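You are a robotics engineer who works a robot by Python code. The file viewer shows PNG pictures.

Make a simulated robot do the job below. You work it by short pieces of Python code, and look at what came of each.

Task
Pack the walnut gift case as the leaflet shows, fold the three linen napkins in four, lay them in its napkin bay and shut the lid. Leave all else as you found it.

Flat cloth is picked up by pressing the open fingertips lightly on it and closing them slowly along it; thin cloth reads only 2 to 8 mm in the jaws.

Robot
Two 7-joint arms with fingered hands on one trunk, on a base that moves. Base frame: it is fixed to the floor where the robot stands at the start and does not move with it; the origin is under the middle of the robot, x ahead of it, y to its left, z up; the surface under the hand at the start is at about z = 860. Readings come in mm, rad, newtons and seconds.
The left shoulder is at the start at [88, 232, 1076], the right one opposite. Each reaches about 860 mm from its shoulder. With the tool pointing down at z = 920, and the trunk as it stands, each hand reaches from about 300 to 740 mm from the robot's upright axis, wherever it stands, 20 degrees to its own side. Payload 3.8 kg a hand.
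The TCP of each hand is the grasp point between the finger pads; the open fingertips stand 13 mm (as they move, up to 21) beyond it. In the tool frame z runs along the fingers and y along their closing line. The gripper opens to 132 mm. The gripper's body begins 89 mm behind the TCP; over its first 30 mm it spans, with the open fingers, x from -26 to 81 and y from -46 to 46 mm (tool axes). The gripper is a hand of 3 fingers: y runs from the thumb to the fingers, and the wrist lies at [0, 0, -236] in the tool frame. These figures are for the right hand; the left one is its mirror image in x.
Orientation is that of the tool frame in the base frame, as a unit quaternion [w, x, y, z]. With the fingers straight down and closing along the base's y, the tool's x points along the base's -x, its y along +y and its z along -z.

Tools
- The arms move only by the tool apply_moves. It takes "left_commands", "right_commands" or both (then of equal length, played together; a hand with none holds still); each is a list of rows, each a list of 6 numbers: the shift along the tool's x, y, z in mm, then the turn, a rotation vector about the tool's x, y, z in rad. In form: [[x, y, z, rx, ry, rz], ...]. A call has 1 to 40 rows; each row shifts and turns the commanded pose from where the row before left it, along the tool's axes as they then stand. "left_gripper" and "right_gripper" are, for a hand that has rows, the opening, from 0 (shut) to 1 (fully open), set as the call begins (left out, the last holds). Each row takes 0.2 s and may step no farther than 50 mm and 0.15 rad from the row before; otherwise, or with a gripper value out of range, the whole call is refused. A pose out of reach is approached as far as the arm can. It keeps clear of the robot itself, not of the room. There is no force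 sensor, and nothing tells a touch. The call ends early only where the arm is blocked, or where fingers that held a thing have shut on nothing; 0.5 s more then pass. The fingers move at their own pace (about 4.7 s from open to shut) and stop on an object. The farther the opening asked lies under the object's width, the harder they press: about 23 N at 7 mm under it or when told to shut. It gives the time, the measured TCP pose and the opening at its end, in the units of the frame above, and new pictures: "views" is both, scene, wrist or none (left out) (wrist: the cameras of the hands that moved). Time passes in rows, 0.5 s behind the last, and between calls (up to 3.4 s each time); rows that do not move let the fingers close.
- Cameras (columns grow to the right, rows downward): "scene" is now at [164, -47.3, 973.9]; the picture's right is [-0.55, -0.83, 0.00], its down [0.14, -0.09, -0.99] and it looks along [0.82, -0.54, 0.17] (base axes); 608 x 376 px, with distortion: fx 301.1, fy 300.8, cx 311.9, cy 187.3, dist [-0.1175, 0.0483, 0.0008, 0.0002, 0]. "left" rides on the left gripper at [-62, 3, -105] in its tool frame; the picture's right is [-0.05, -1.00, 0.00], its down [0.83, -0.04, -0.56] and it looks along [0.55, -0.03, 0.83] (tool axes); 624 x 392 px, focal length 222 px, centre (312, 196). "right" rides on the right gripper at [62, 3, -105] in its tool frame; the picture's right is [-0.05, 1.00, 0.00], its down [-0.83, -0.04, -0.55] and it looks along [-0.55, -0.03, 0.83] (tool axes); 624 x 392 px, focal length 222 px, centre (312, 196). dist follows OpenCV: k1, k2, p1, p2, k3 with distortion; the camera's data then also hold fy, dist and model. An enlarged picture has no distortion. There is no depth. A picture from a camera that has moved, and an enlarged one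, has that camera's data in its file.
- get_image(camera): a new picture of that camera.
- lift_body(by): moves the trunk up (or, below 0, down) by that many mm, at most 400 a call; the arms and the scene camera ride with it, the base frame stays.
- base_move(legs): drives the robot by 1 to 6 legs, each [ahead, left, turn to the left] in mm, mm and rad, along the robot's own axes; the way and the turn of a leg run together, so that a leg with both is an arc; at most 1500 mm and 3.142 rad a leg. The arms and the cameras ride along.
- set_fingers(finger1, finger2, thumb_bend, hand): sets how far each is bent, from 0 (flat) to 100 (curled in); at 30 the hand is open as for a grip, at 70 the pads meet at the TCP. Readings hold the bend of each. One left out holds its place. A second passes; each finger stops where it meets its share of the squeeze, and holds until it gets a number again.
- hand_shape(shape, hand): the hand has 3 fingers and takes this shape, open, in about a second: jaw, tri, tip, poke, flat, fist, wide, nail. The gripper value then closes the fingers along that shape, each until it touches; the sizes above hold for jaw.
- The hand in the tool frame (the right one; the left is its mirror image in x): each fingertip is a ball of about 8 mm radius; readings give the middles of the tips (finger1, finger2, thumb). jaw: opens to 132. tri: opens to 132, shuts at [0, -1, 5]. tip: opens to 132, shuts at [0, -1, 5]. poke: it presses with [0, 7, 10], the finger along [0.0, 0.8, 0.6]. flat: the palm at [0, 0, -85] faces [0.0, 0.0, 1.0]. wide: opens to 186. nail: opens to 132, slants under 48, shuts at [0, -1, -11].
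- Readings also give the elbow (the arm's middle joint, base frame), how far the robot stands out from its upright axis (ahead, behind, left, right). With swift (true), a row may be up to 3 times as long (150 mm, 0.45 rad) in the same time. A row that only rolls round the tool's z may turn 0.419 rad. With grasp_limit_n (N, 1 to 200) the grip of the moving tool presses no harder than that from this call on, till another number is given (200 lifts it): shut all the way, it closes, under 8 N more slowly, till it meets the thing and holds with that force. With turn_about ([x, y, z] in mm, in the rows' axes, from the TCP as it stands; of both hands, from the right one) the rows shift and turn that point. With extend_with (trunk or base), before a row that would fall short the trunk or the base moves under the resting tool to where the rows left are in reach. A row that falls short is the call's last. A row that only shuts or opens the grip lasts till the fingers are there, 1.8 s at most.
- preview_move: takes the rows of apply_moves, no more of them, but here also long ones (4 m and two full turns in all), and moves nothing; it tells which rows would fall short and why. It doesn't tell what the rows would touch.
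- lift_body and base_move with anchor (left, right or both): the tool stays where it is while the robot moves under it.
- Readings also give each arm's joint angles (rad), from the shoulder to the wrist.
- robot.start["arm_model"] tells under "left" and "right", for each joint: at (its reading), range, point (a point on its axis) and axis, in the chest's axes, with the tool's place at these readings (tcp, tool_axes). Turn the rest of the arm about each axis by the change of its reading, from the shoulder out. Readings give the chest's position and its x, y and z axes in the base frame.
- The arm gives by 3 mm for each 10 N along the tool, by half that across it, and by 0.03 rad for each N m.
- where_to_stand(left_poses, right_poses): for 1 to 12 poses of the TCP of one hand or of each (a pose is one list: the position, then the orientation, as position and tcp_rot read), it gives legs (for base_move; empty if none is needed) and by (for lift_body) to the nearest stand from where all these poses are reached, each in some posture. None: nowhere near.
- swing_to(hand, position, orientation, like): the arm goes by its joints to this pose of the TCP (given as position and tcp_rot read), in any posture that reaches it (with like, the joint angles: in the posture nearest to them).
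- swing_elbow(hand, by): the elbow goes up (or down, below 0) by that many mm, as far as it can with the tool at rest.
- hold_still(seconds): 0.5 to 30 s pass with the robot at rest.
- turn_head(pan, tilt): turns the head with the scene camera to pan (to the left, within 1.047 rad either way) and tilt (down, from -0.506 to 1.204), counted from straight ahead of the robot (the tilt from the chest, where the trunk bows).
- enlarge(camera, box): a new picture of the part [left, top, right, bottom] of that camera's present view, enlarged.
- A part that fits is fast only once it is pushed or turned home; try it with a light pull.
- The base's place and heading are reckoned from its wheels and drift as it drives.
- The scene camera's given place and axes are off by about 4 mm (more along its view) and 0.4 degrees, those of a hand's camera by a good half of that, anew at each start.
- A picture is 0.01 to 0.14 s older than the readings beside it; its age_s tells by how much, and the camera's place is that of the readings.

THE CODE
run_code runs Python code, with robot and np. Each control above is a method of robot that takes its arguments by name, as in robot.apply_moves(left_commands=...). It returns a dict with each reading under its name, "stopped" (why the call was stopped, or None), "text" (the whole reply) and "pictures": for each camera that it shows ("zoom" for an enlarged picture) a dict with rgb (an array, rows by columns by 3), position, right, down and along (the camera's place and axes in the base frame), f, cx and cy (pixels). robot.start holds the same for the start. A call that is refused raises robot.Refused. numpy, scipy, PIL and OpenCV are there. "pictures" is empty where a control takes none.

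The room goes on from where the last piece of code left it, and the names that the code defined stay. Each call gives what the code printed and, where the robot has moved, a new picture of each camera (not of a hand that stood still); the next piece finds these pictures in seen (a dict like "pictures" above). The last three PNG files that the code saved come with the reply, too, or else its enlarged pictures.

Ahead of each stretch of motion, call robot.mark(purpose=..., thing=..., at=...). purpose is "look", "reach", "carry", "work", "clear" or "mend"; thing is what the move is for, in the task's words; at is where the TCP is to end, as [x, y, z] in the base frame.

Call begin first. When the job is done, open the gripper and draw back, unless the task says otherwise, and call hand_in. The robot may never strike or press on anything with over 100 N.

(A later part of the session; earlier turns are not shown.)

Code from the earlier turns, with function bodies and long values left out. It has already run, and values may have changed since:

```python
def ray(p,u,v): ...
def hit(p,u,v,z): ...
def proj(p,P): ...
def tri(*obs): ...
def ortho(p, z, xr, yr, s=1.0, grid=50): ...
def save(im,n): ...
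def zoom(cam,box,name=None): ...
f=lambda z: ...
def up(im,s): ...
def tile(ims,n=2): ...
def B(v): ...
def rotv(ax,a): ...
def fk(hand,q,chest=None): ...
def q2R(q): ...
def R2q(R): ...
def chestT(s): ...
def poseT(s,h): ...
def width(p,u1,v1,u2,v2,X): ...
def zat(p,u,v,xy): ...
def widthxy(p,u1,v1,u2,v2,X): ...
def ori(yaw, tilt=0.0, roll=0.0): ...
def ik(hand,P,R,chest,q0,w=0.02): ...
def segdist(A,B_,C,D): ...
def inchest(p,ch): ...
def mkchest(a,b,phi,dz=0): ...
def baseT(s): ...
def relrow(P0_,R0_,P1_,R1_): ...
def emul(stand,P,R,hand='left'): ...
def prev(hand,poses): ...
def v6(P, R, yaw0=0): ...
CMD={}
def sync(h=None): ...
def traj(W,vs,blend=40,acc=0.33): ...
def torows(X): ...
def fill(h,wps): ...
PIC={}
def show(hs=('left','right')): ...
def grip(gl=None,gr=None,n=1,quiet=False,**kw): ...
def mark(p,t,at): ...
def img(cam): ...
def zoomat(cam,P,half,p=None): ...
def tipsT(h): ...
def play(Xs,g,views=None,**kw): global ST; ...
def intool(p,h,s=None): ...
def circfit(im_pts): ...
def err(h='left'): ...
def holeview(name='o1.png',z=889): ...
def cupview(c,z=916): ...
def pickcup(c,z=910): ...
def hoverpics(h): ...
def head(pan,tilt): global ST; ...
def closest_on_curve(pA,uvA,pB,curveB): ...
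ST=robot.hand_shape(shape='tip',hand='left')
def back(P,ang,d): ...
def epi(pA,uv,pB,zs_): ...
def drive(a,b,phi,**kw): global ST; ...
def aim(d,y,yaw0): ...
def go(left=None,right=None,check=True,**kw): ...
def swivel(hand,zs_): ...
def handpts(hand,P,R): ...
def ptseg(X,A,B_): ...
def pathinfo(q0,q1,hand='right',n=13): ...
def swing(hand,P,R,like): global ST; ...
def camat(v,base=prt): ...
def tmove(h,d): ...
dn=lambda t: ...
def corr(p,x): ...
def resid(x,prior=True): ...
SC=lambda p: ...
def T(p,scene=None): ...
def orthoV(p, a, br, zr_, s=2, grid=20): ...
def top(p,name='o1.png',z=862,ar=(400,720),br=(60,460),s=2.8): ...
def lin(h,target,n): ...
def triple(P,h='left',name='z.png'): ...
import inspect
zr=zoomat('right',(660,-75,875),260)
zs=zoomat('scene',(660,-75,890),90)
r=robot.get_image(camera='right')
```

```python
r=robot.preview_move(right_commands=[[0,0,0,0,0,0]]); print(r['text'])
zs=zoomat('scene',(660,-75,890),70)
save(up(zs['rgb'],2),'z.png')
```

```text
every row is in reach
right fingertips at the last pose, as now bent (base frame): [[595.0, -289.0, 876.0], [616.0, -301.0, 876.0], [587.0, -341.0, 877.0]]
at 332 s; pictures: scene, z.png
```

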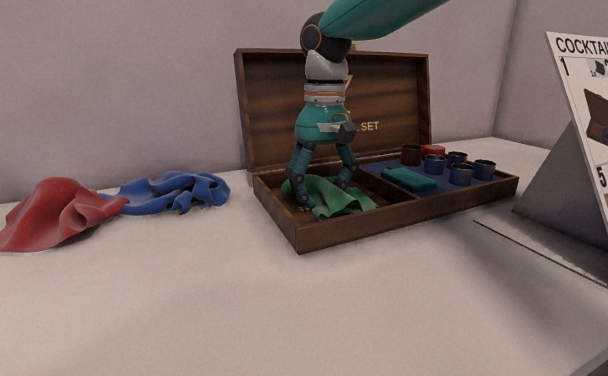

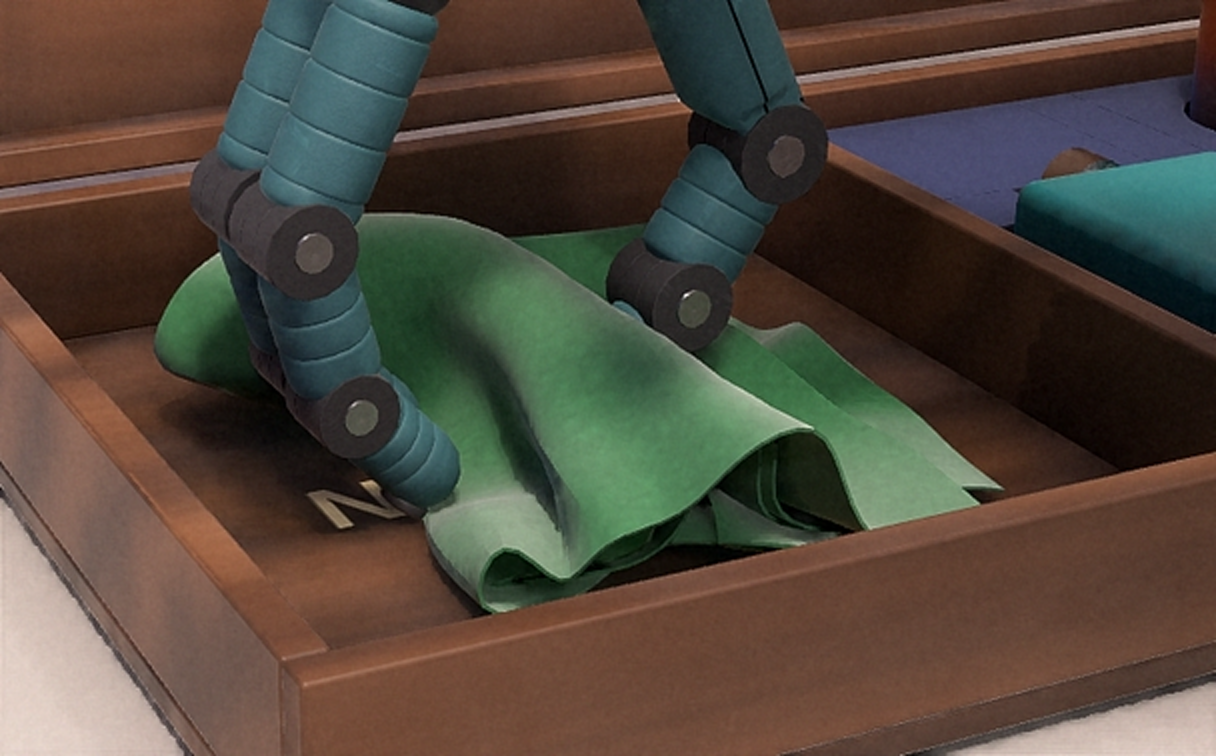

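```python
pr=img('right')
save(tile([ortho(pr,872,(590,770),(-180,20),3.5,20),ortho(zs,872,(590,770),(-180,20),3.5,20)]),'o.png')
```

```text
at 332 s; pictures: o.png
```

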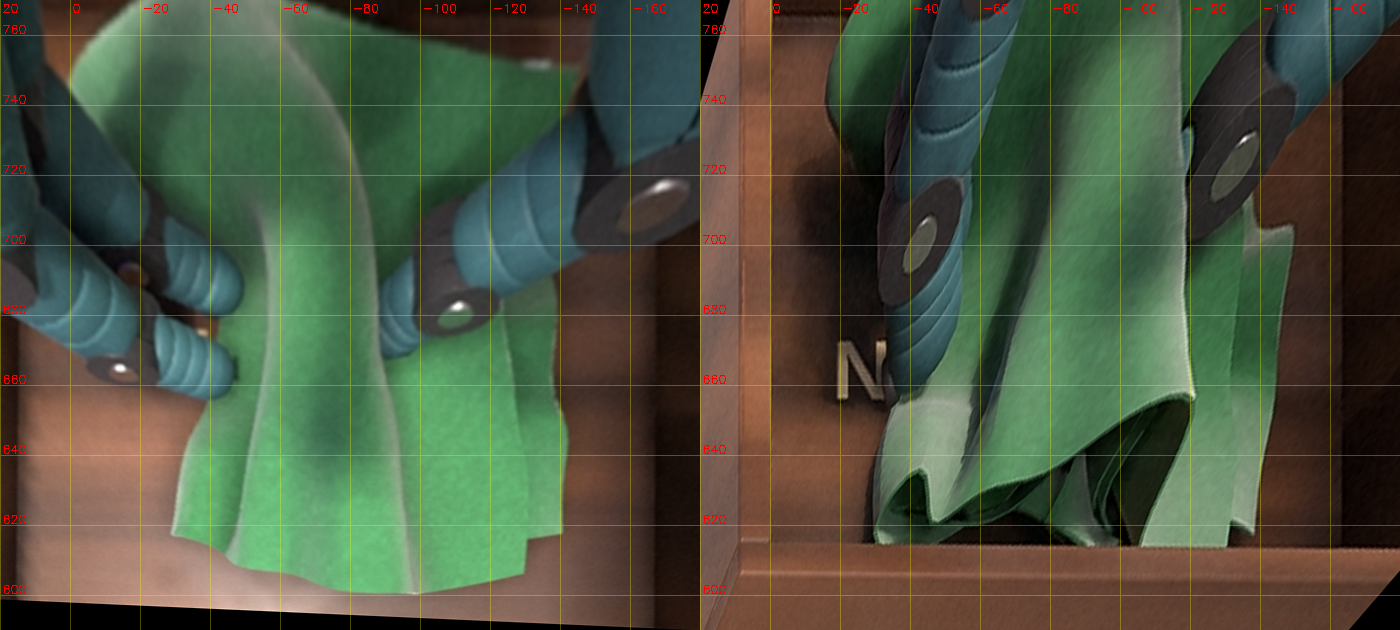

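```python
mark('mend','green napkin',(672,-72,887))
go(right=[(672,-73,902,0,0,-1)],v=10,gr=36,views='both')
zs=zoomat('scene',(660,-75,890),70)
save(up(zs['rgb'],2),'z.png')
save(ortho(PIC['right'],872,(590,770),(-180,20),3.5,20),'o.png')
```

```text
right at [672.2 -71.5 899.    0.3   0.   -1.4] err [ 0.2  1.5 -3.   0.3  0.  -0.4] w 35.9 q [ 1.74  0.84 -1.9   1.05  2.05 -1.18 -1.13] elbow [ 409. -177. 1236.] tips [[12.5, 25.9, 5.2], [-11.6, 26.2, 5.2], [0.2, -27.4, 4.5]]
t 333.1 stopped None chest [  64.  177. 1180.]
at 333 s; pictures: scene, right, z.png, o.png
```

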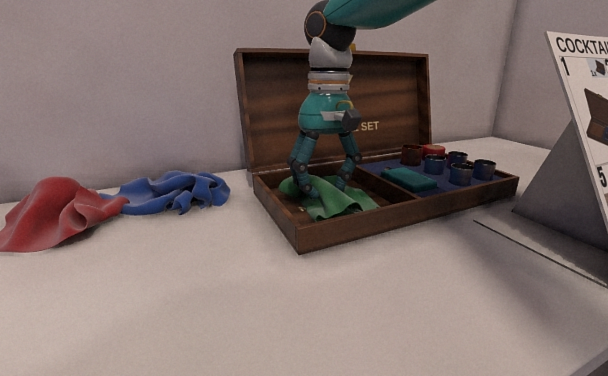

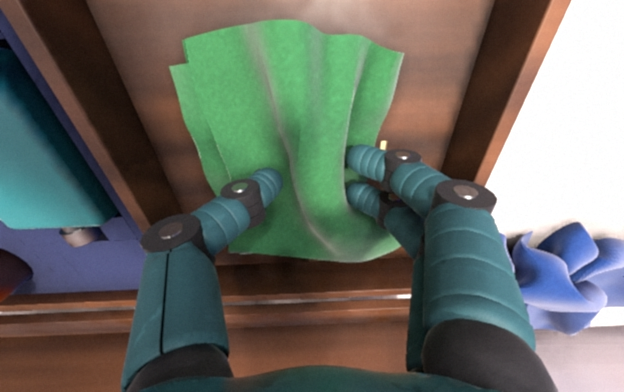

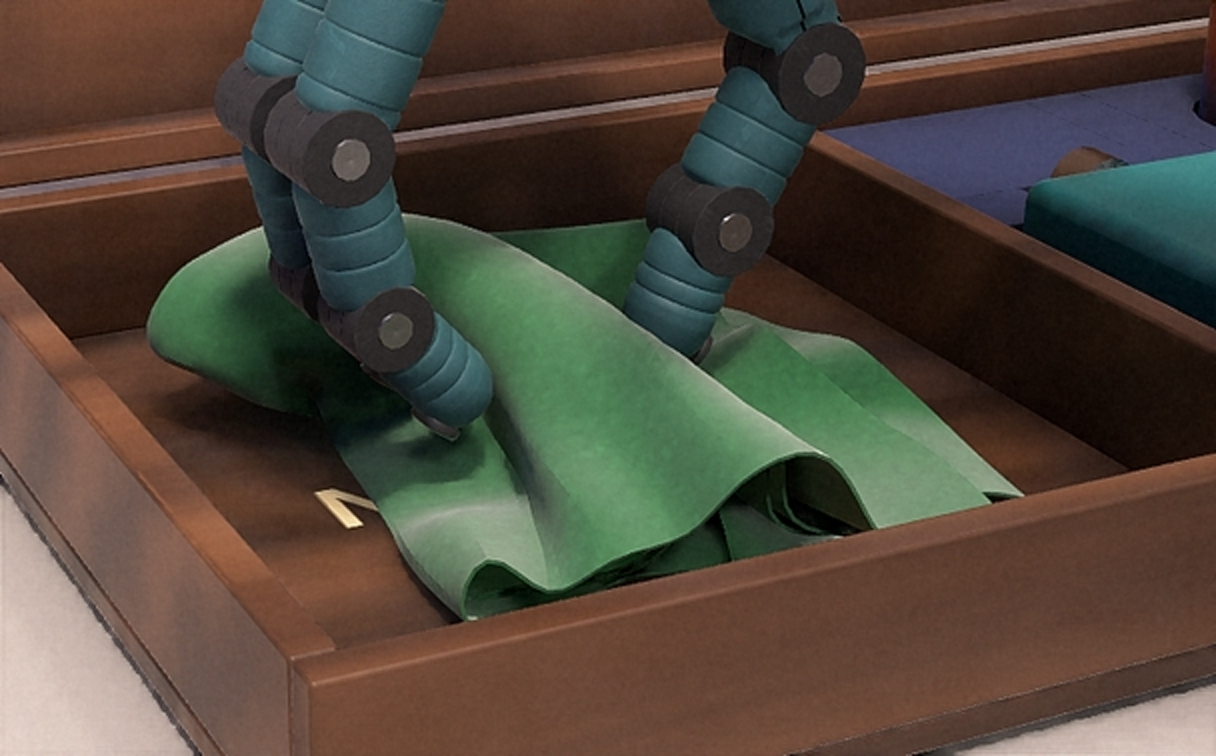

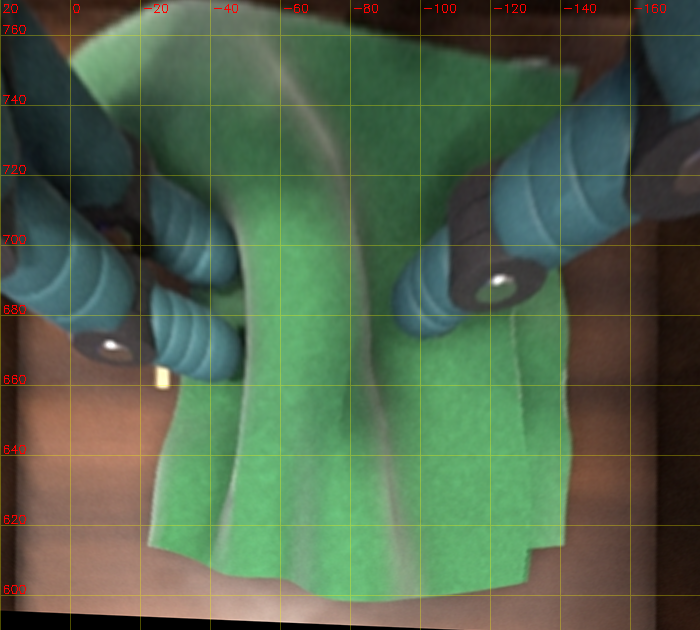

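```python
go(right=[(672,-73,886.5,0,0,-1)],v=8)
play({'right':lin('right',(672,-70,886.5,0,0,-1),9)},{'right':84},views='both'); show(['right'])
zs=zoomat('scene',(660,-75,890),70)
save(up(zs['rgb'],2),'z.png')
save(ortho(img('right'),872,(590,770),(-180,20),3.5,20),'o.png')
```

```text
right at [672.4 -71.9 885.7   0.2   0.1  -1.3] err [ 0.4  1.1 -0.8  0.2  0.1 -0.3] w 36.3 q [ 1.72  0.83 -1.89  1.03  2.05 -1.16 -1.13] elbow [ 410. -175. 1227.] tips [[12.5, 25.9, 5.2], [-11.6, 26.2, 5.2], [0.2, -27.4, 4.5]]
t 334.0 stopped None chest [  63.  177. 1180.]
right at [672.3 -69.1 884.6   0.3   0.1  -1.1] err [ 0.3  0.9 -1.9  0.3  0.1 -0.1] w 56.6 q [ 1.72  0.82 -1.89  1.04  2.04 -1.16 -1.13] elbow [ 411. -173. 1227.] tips [[12.1, 32.8, 5.3], [-11.4, 33.6, 5.1], [-0.3, -40.3, 4.1]]
t 336.6 stopped None chest [  64.  177. 1180.]
at 337 s; pictures: scene, right, z.png, o.png
```

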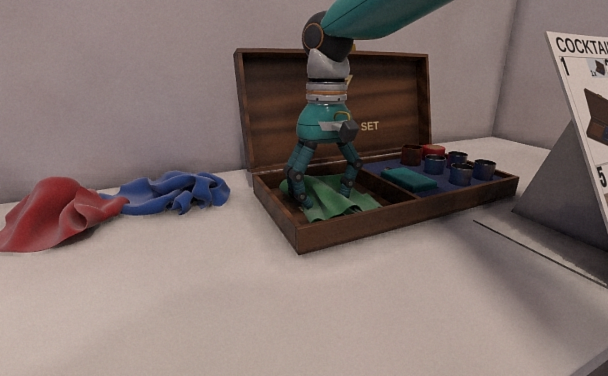

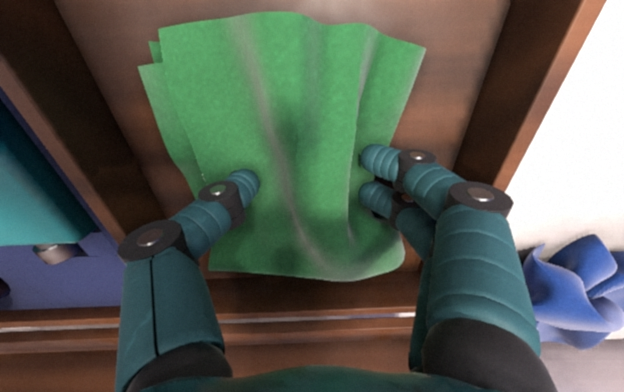

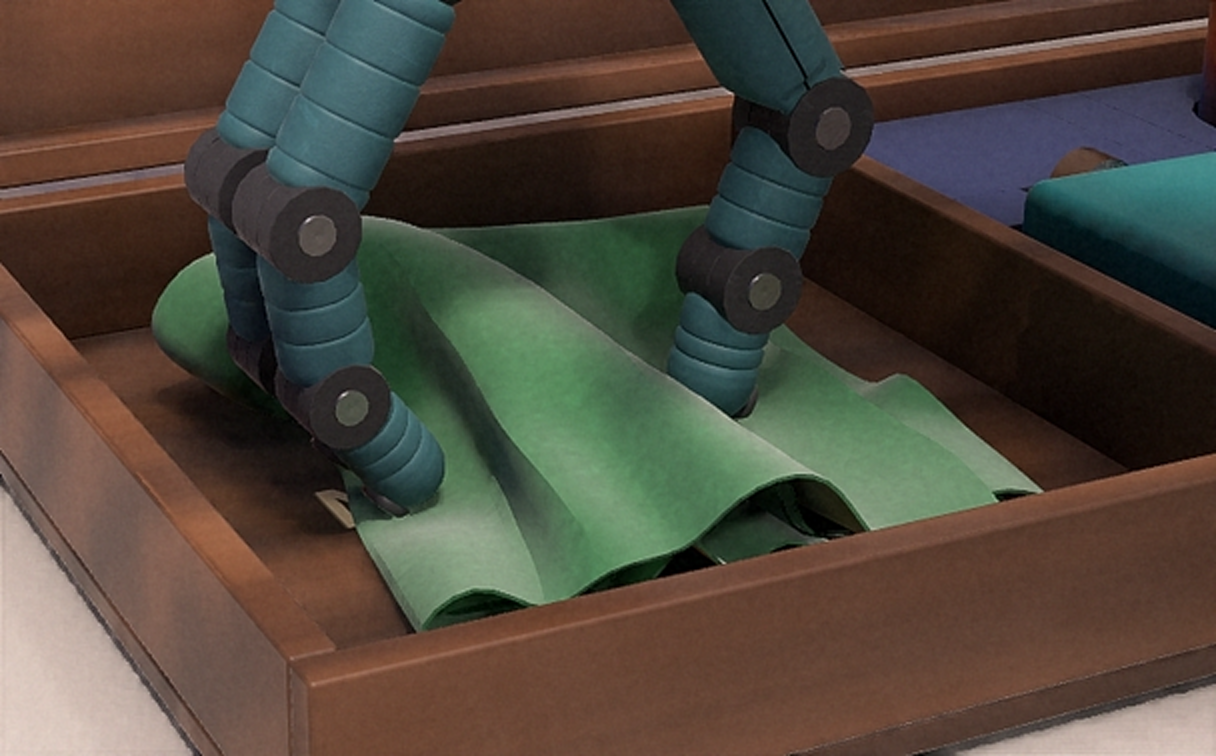

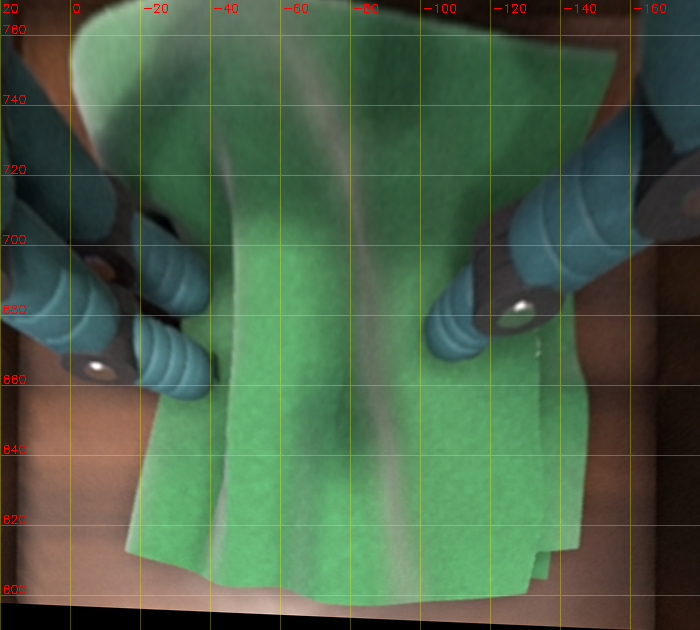

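```python
play({'right':lin('right',(672,-67,887.6,0,0,-1),6)},{'right':88},views='both'); show(['right'])
zs=zoomat('scene',(660,-75,890),70)
save(up(zs['rgb'],2),'z.png')
save(ortho(img('right'),872,(590,770),(-180,20),3.5,20),'o.png')
```

```text
right at [672.4 -66.3 884.8   0.3   0.1  -1.3] err [ 0.4  0.7 -2.8  0.3  0.1 -0.3] w 88.8 q [ 1.72  0.82 -1.89  1.04  2.04 -1.16 -1.12] elbow [ 411. -173. 1227.] tips [[13.0, 51.8, 5.2], [-11.9, 51.8, 4.1], [-0.4, -53.6, 4.0]]
t 338.9 stopped None chest [  64.  177. 1180.]
at 339 s; pictures: scene, right, z.png, o.png
```

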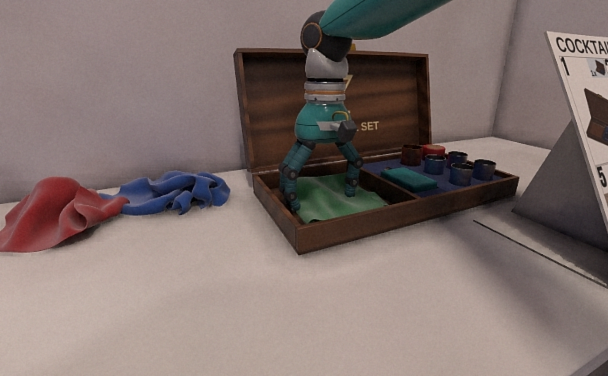

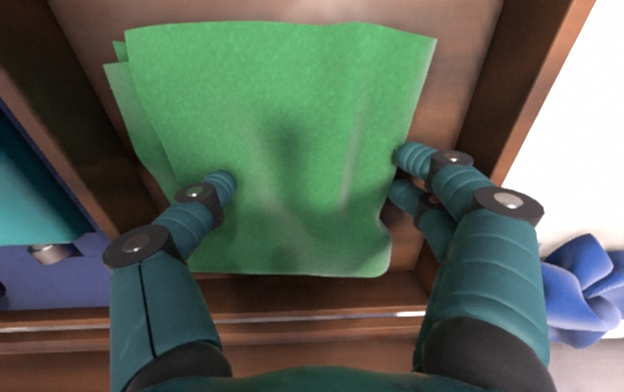

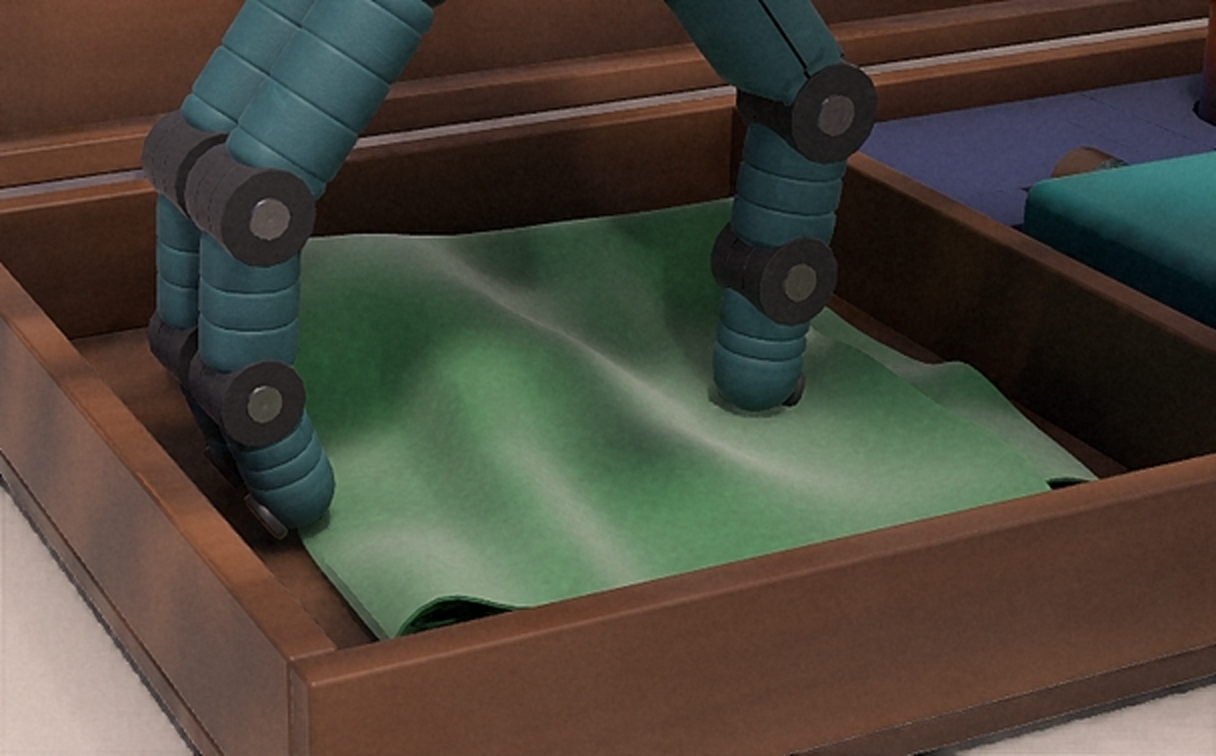

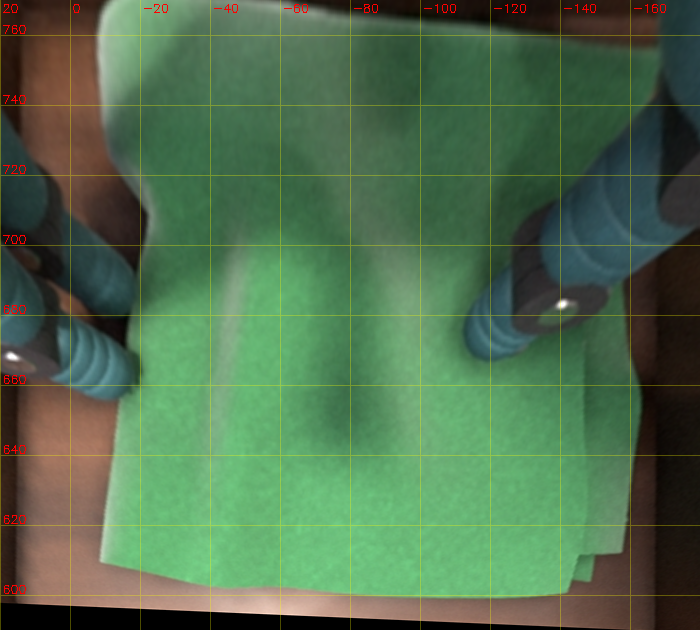

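```python
mark('clear','green napkin',(640,40,1040))
go(right=[(671,-66,925,0,0,0),(660,-30,1000,0,-10,0),(640,50,1040,0,-25,0)],v=[16,30,34],blend=35,views='both')
mark('look','red napkin',CMD['right'])
head(0.1,0.38)
zs=zoomat('scene',(790,350,885),62); save(up(zs['rgb'],2),'z.png')
zb=zoomat('scene',(820,170,875),70); save(up(zb['rgb'],2),'zb.png')
save(up(PIC['right']['rgb'],2),'r.png')
```

```text
right at [ 639.6   50.3 1037.9   -0.3  -24.8   -0.6] err [-0.4  0.3 -2.1 -0.3  0.2 -0.6] w 88.4 q [ 2.2   0.93 -2.01  1.74  1.66 -0.93 -0.34] elbow [ 367. -168. 1364.] tips [[13.0, 51.8, 5.2], [-11.9, 51.8, 4.1], [0.4, -52.5, 4.7]]
t 341.1 stopped None chest [  64.  178. 1179.]
head [0.101, 0.38] [ 272.85  190.49 1081.34] [ 0.92  0.11 -0.37]
at 342 s; pictures: scene, right, z.png, zb.png, r.png
```

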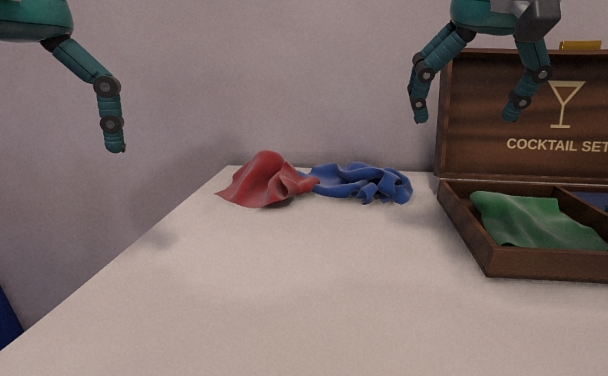

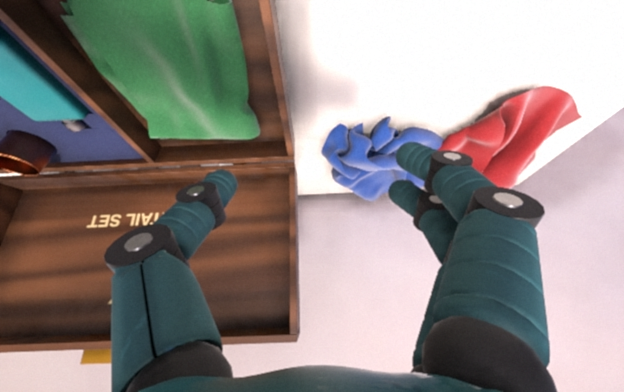

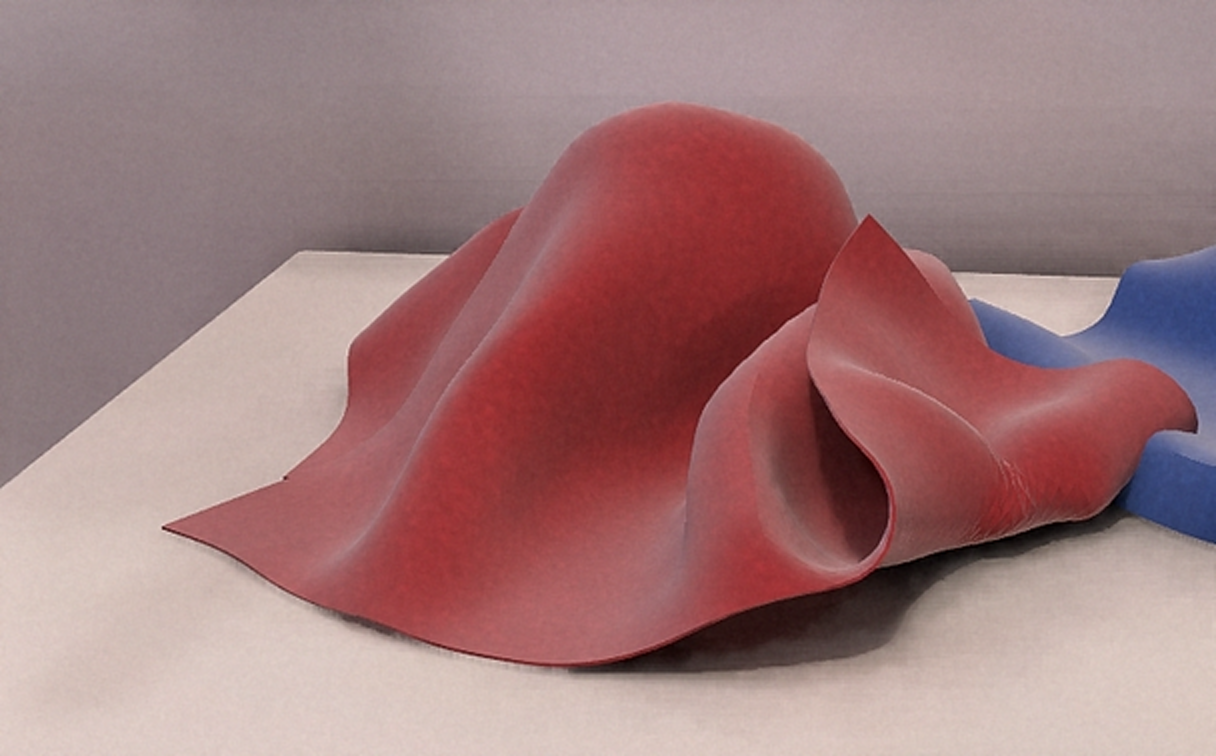

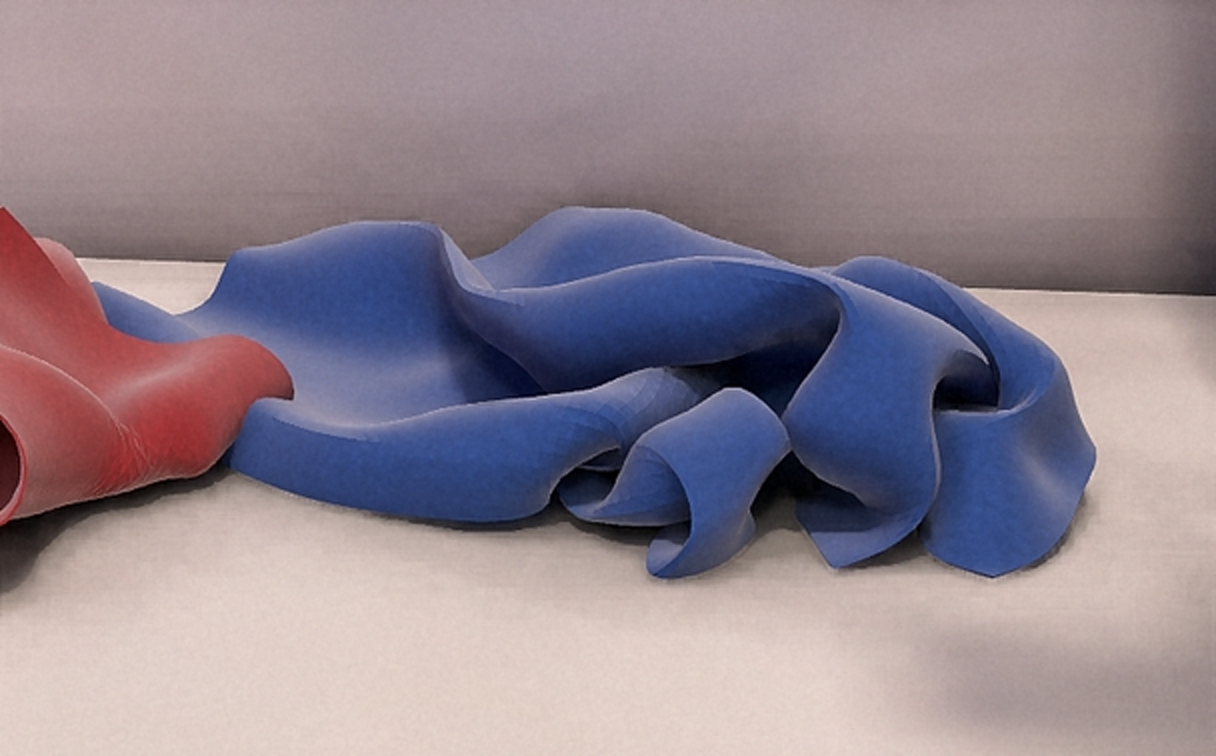

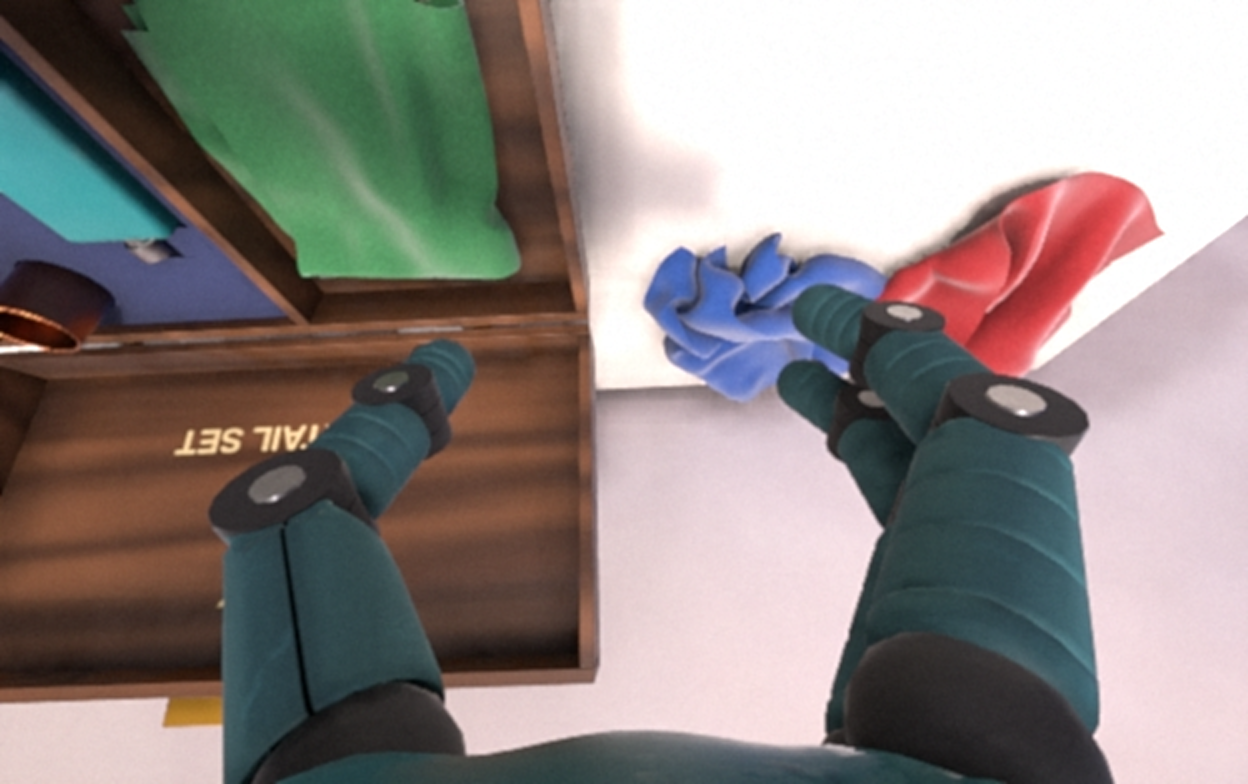

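```python
zr=zoomat('right',(760,350,890),80); save(up(zr['rgb'],2),'zr.png')
zl=zoomat('left',(720,380,880),90); save(up(zl['rgb'],2),'zl.png')
print(zs['rgb'].shape,zr['rgb'].shape)
```

```text
(378, 608, 3) (392, 624, 3)
at 342 s; pictures: zr.png, zl.png
```

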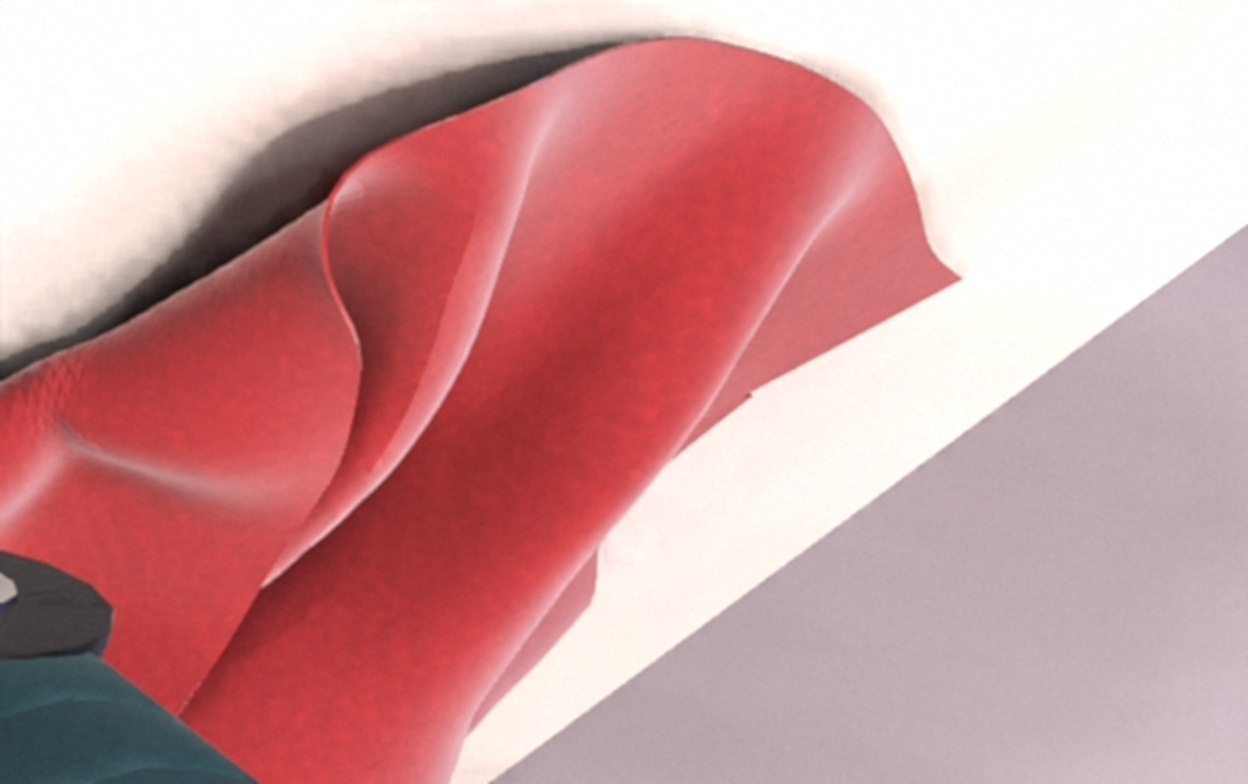

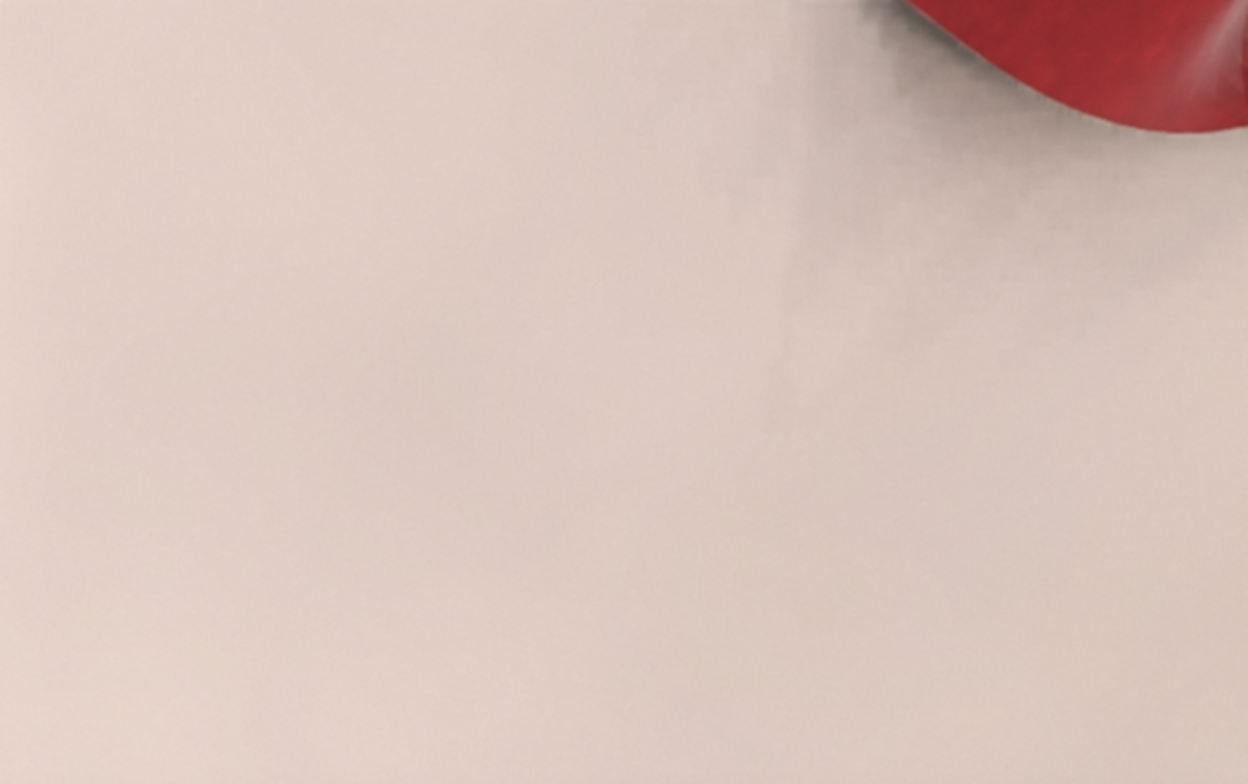

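```python
print('L',tri((zs,163/2,528/2),(zr,960/2,278/2)))
print('third',tri((zs,285/2,480/2),(zr,752/2,396/2)))
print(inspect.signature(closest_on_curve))
# edge in the right picture
er=np.array([(960,278),(932,248),(915,185),(890,125),(860,95),(800,65),(740,45),(680,37),(620,45),(560,72),(480,105),(400,140),(360,160),(335,190),(323,230),(330,280),(352,325),(360,365),(355,420),(335,475),(305,520),(265,585),(225,650),(180,715),(150,760)])/2
es=np.array([(163,528),(220,548),(280,588),(350,615),(450,650),(540,664),(600,660),(680,638),(760,607),(830,588),(872,568),(890,520),(880,470),(850,435),(820,395),(808,355),(815,305),(835,260),(868,215)])/2
def dens(c,n=25): 
    t=np.linspace(0,len(c)-1,(len(c)-1)*n+1); return np.stack([np.interp(t,np.arange(len(c)),c[:,i]) for i in(0,1)],1)
D=dens(er)
for u,v in es:
    res=[tri((zs,u,v),(zr,a_,b_)) for a_,b_ in D[::3]]
    e=np.array([r[1][0] for r in res]); 
    loc=[i for i in range(len(e)) if e[i]<1.2 and (i==0 or e[i]<=e[i-1]) and (i==len(e)-1 or e[i]<e[i+1])]
    print(u*2,v*2,[(np.round(res[i][0]).tolist(),e[i]) for i in loc] or ('min',e.min(),np.round(res[e.argmin()][0])))
o,d=ray(zs,868/2,215/2)
for t in range(480,560,10):
    X=o+d*t; print(t,X,proj(zr,X)*2)
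```

```text
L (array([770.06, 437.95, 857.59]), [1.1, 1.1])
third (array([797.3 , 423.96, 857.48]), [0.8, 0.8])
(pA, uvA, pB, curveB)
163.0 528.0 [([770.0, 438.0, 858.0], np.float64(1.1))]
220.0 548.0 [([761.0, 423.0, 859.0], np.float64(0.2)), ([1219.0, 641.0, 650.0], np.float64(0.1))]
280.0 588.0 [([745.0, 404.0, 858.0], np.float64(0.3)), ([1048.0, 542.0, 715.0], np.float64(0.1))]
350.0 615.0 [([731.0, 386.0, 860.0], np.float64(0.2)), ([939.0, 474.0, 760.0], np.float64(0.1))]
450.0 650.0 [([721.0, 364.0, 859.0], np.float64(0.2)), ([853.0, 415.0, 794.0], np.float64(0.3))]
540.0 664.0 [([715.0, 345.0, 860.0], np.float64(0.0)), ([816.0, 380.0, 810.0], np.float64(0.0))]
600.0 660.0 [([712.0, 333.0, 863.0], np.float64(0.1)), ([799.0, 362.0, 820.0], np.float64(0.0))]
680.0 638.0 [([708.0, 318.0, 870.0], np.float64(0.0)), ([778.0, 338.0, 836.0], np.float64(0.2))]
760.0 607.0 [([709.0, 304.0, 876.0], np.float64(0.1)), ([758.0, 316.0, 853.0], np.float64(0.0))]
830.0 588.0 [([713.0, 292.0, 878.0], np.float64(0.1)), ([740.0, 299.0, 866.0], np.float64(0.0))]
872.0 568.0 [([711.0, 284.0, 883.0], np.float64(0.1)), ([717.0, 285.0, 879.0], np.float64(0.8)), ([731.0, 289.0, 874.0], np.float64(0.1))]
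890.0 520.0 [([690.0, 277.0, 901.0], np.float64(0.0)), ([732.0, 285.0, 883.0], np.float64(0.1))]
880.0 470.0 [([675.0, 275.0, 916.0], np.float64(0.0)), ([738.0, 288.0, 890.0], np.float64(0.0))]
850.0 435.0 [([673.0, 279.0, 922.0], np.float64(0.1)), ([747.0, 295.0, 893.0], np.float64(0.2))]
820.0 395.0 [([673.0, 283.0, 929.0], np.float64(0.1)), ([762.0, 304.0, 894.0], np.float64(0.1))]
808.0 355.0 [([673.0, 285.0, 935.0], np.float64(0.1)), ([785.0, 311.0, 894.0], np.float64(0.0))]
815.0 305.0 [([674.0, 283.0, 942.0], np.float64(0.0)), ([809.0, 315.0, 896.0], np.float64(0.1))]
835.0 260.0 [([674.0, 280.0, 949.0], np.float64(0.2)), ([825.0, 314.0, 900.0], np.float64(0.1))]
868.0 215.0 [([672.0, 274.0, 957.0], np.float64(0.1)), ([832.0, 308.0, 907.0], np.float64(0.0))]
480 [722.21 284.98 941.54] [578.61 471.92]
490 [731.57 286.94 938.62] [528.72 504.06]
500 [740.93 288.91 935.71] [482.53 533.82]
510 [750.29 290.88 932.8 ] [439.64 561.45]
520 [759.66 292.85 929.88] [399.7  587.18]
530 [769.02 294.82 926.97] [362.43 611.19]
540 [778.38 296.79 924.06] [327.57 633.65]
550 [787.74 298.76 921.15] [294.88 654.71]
at 342 s; pictures: none, as the robot has not moved
```

```python
mark('reach','red napkin',(765,424,878))
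drive(145,177,0.01)
go(left=[(680,450,1000,75,3,0),(758,428,925,120,2,-3)],v=[36,26],gl=26,views='both')
zl=zoomat('left',(765,425,862),150); save(up(zl['rgb'],2),'zl.png')
zs=zoomat('scene',(770,410,880),62); save(up(zs['rgb'],2),'z.png')
save(tile([ortho(p,862,(710,830),(370,490),5,20) for p in(zl,zs)]),'o.png')
```

```text
base [144.47 176.69   0.01] []
left at [ 565.6  464.5 1021.    29.9   -0.    -0.1] err [0. 0. 0. 0. 0. 0.] w 95.1 q [ 1.82  1.4  -1.57  1.92 -1.3   1.42 -0.21] elbow [ 349.  666. 1294.] tips [[-11.8, 56.1, 5.0], [12.2, 56.4, 5.1], [-0.3, -56.9, 3.6]]
right at [ 704.8   49.8 1039.    -0.2  -25.    -0.6] err [0. 0. 0. 0. 0. 0.] w 88.4 q [ 2.2   0.94 -2.01  1.74  1.66 -0.93 -0.35] elbow [ 433. -169. 1364.] tips [[13.0, 51.8, 5.2], [-11.9, 51.8, 4.1], [0.4, -52.5, 4.7]]
t 344.1 stopped None chest [ 129.  177. 1179.]
left at [758.6 428.5 924.6 119.9   2.1  -3.3] err [ 0.6  0.5 -0.4 -0.1  0.1 -0.3] w 25.5 q [ 1.68  0.72 -1.66  0.76 -1.17  1.38  0.83] elbow [ 479.  510. 1210.] tips [[-12.3, 19.0, 4.2], [12.2, 19.9, 5.4], [0.5, -21.5, 4.0]]
t 347.7 stopped None chest [ 130.  177. 1180.]
at 348 s; pictures: scene, right, left, zl.png, z.png, o.png
```

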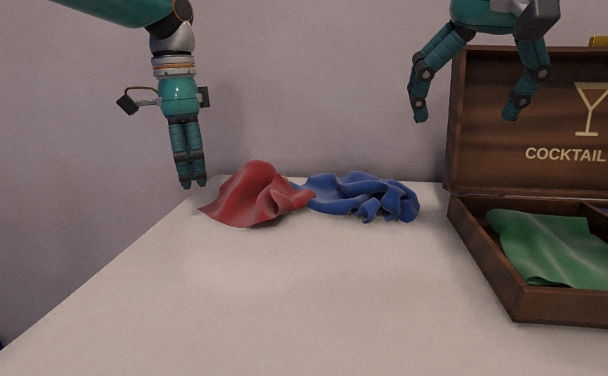

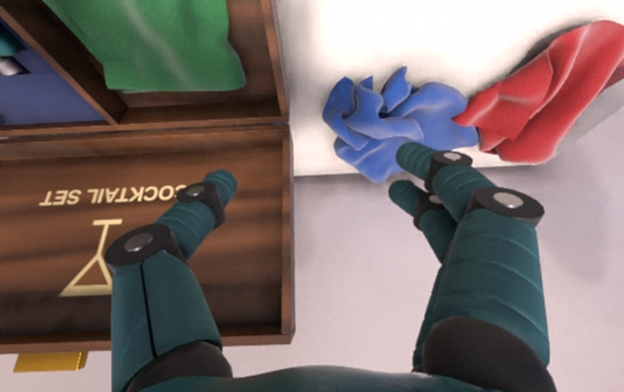

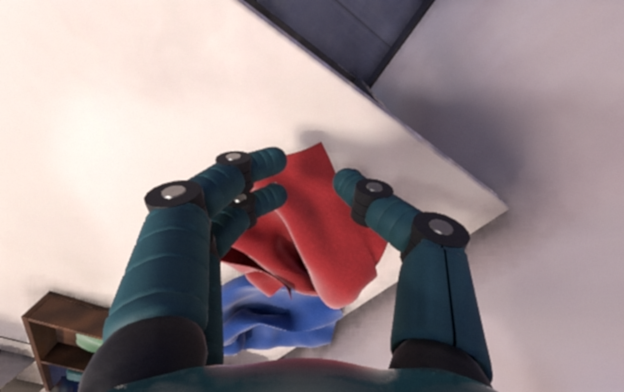

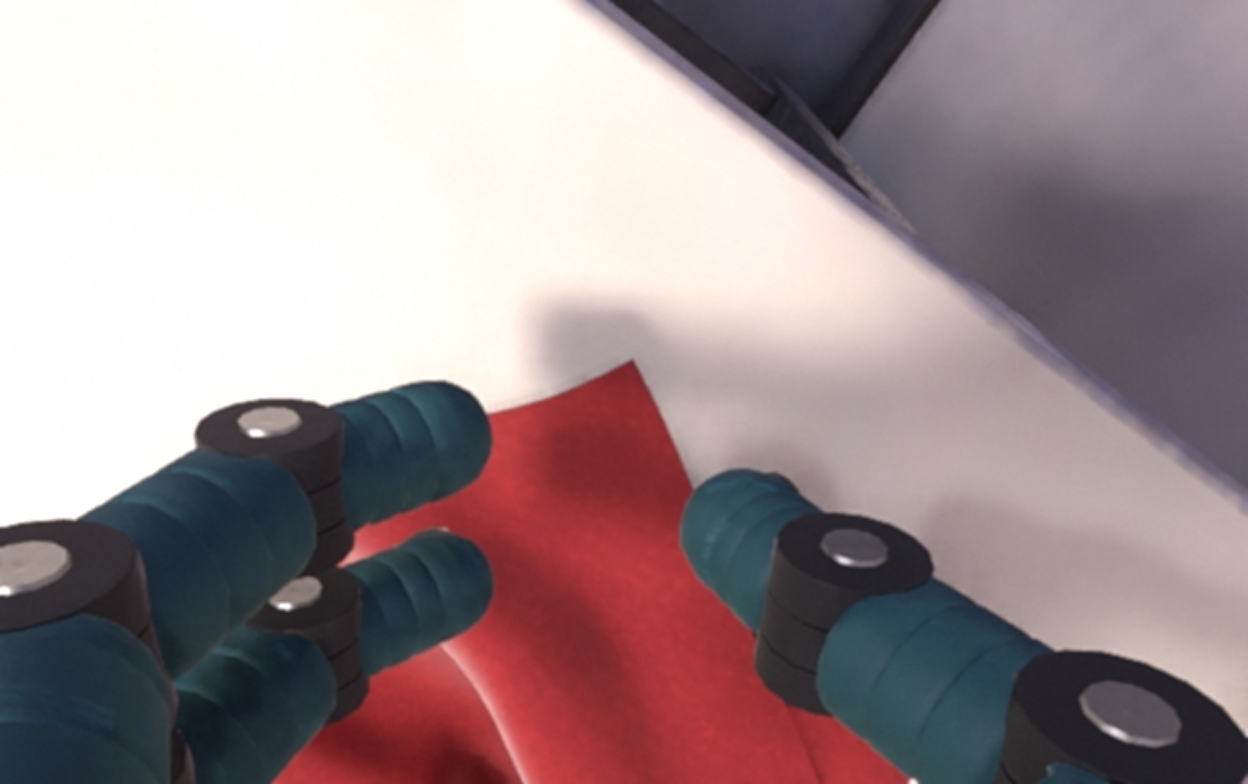

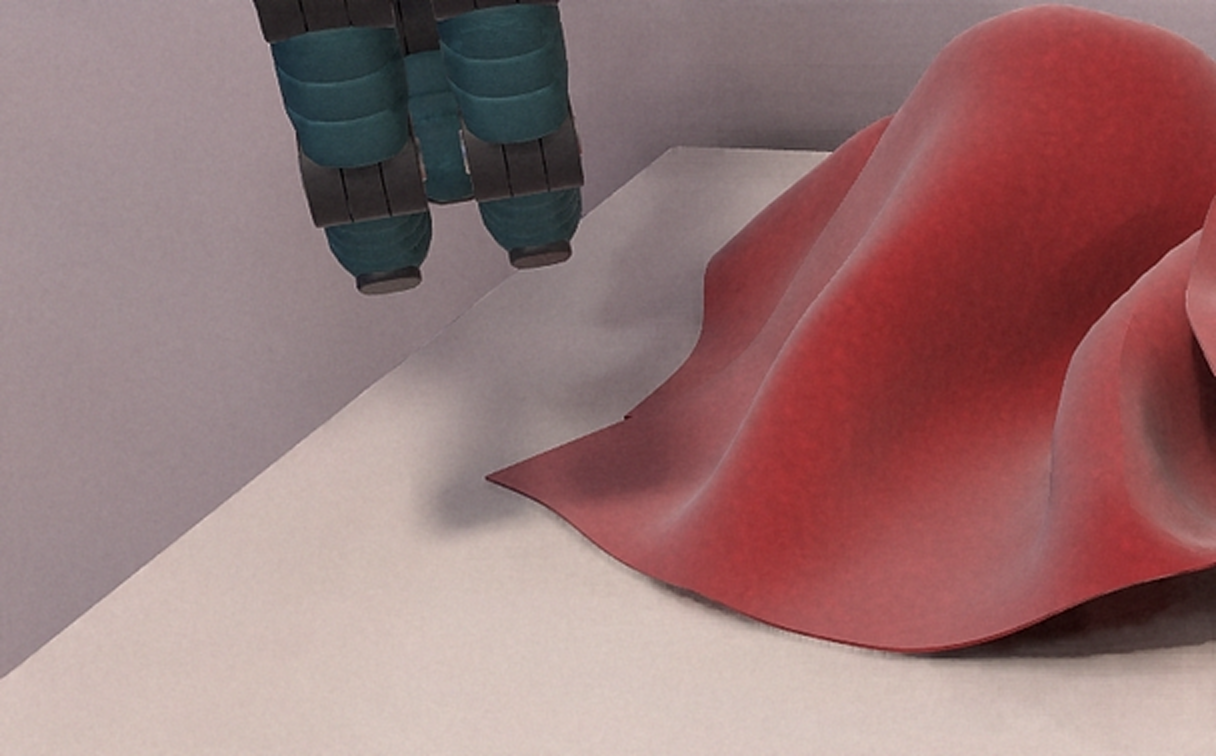

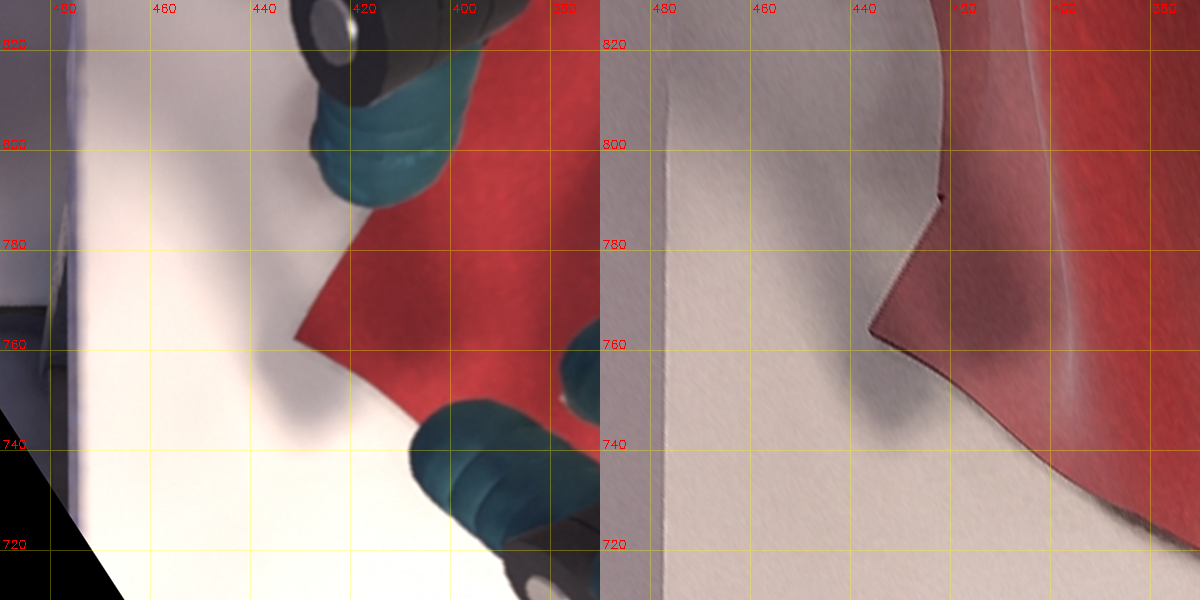

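```python
go(left=[(763.5,419,895,118,0.5,-2.5),(764,418.5,876,118,0.5,-2.5)],v=[16,9],blend=8)
grip(gl=0,n=6,views='both')
zl=zoomat('left',(765,420,870),110); zs=zoomat('scene',(765,415,875),50)
save(tile([zl['rgb'],zs['rgb']]),'z.png')
```

```text
left at [765.1 418.5 878.3 118.4   0.6  -2.5] err [ 1.1  0.   2.3  0.4  0.1 -0. ] w 25.5 q [ 1.61  0.6  -1.67  0.61 -1.19  1.35  0.77] elbow [ 486.  481. 1178.] tips [[-12.3, 19.0, 4.2], [12.2, 19.9, 5.4], [0.5, -21.5, 4.0]]
t 349.0 stopped None chest [ 130.  177. 1180.]
left at [764.5 418.  876.9 118.4   0.6  -2.5] err [ 0.5 -0.5  0.9  0.4  0.1 -0. ] w 0.0 q [ 1.61  0.6  -1.67  0.62 -1.19  1.35  0.77] elbow [ 487.  481. 1177.] tips [[-11.6, -1.6, 4.7], [11.9, -1.7, 3.8], [0.0, -0.8, 2.2]]
t 352.0 stopped None chest [ 130.  177. 1180.]
at 352 s; pictures: scene, left, z.png
```

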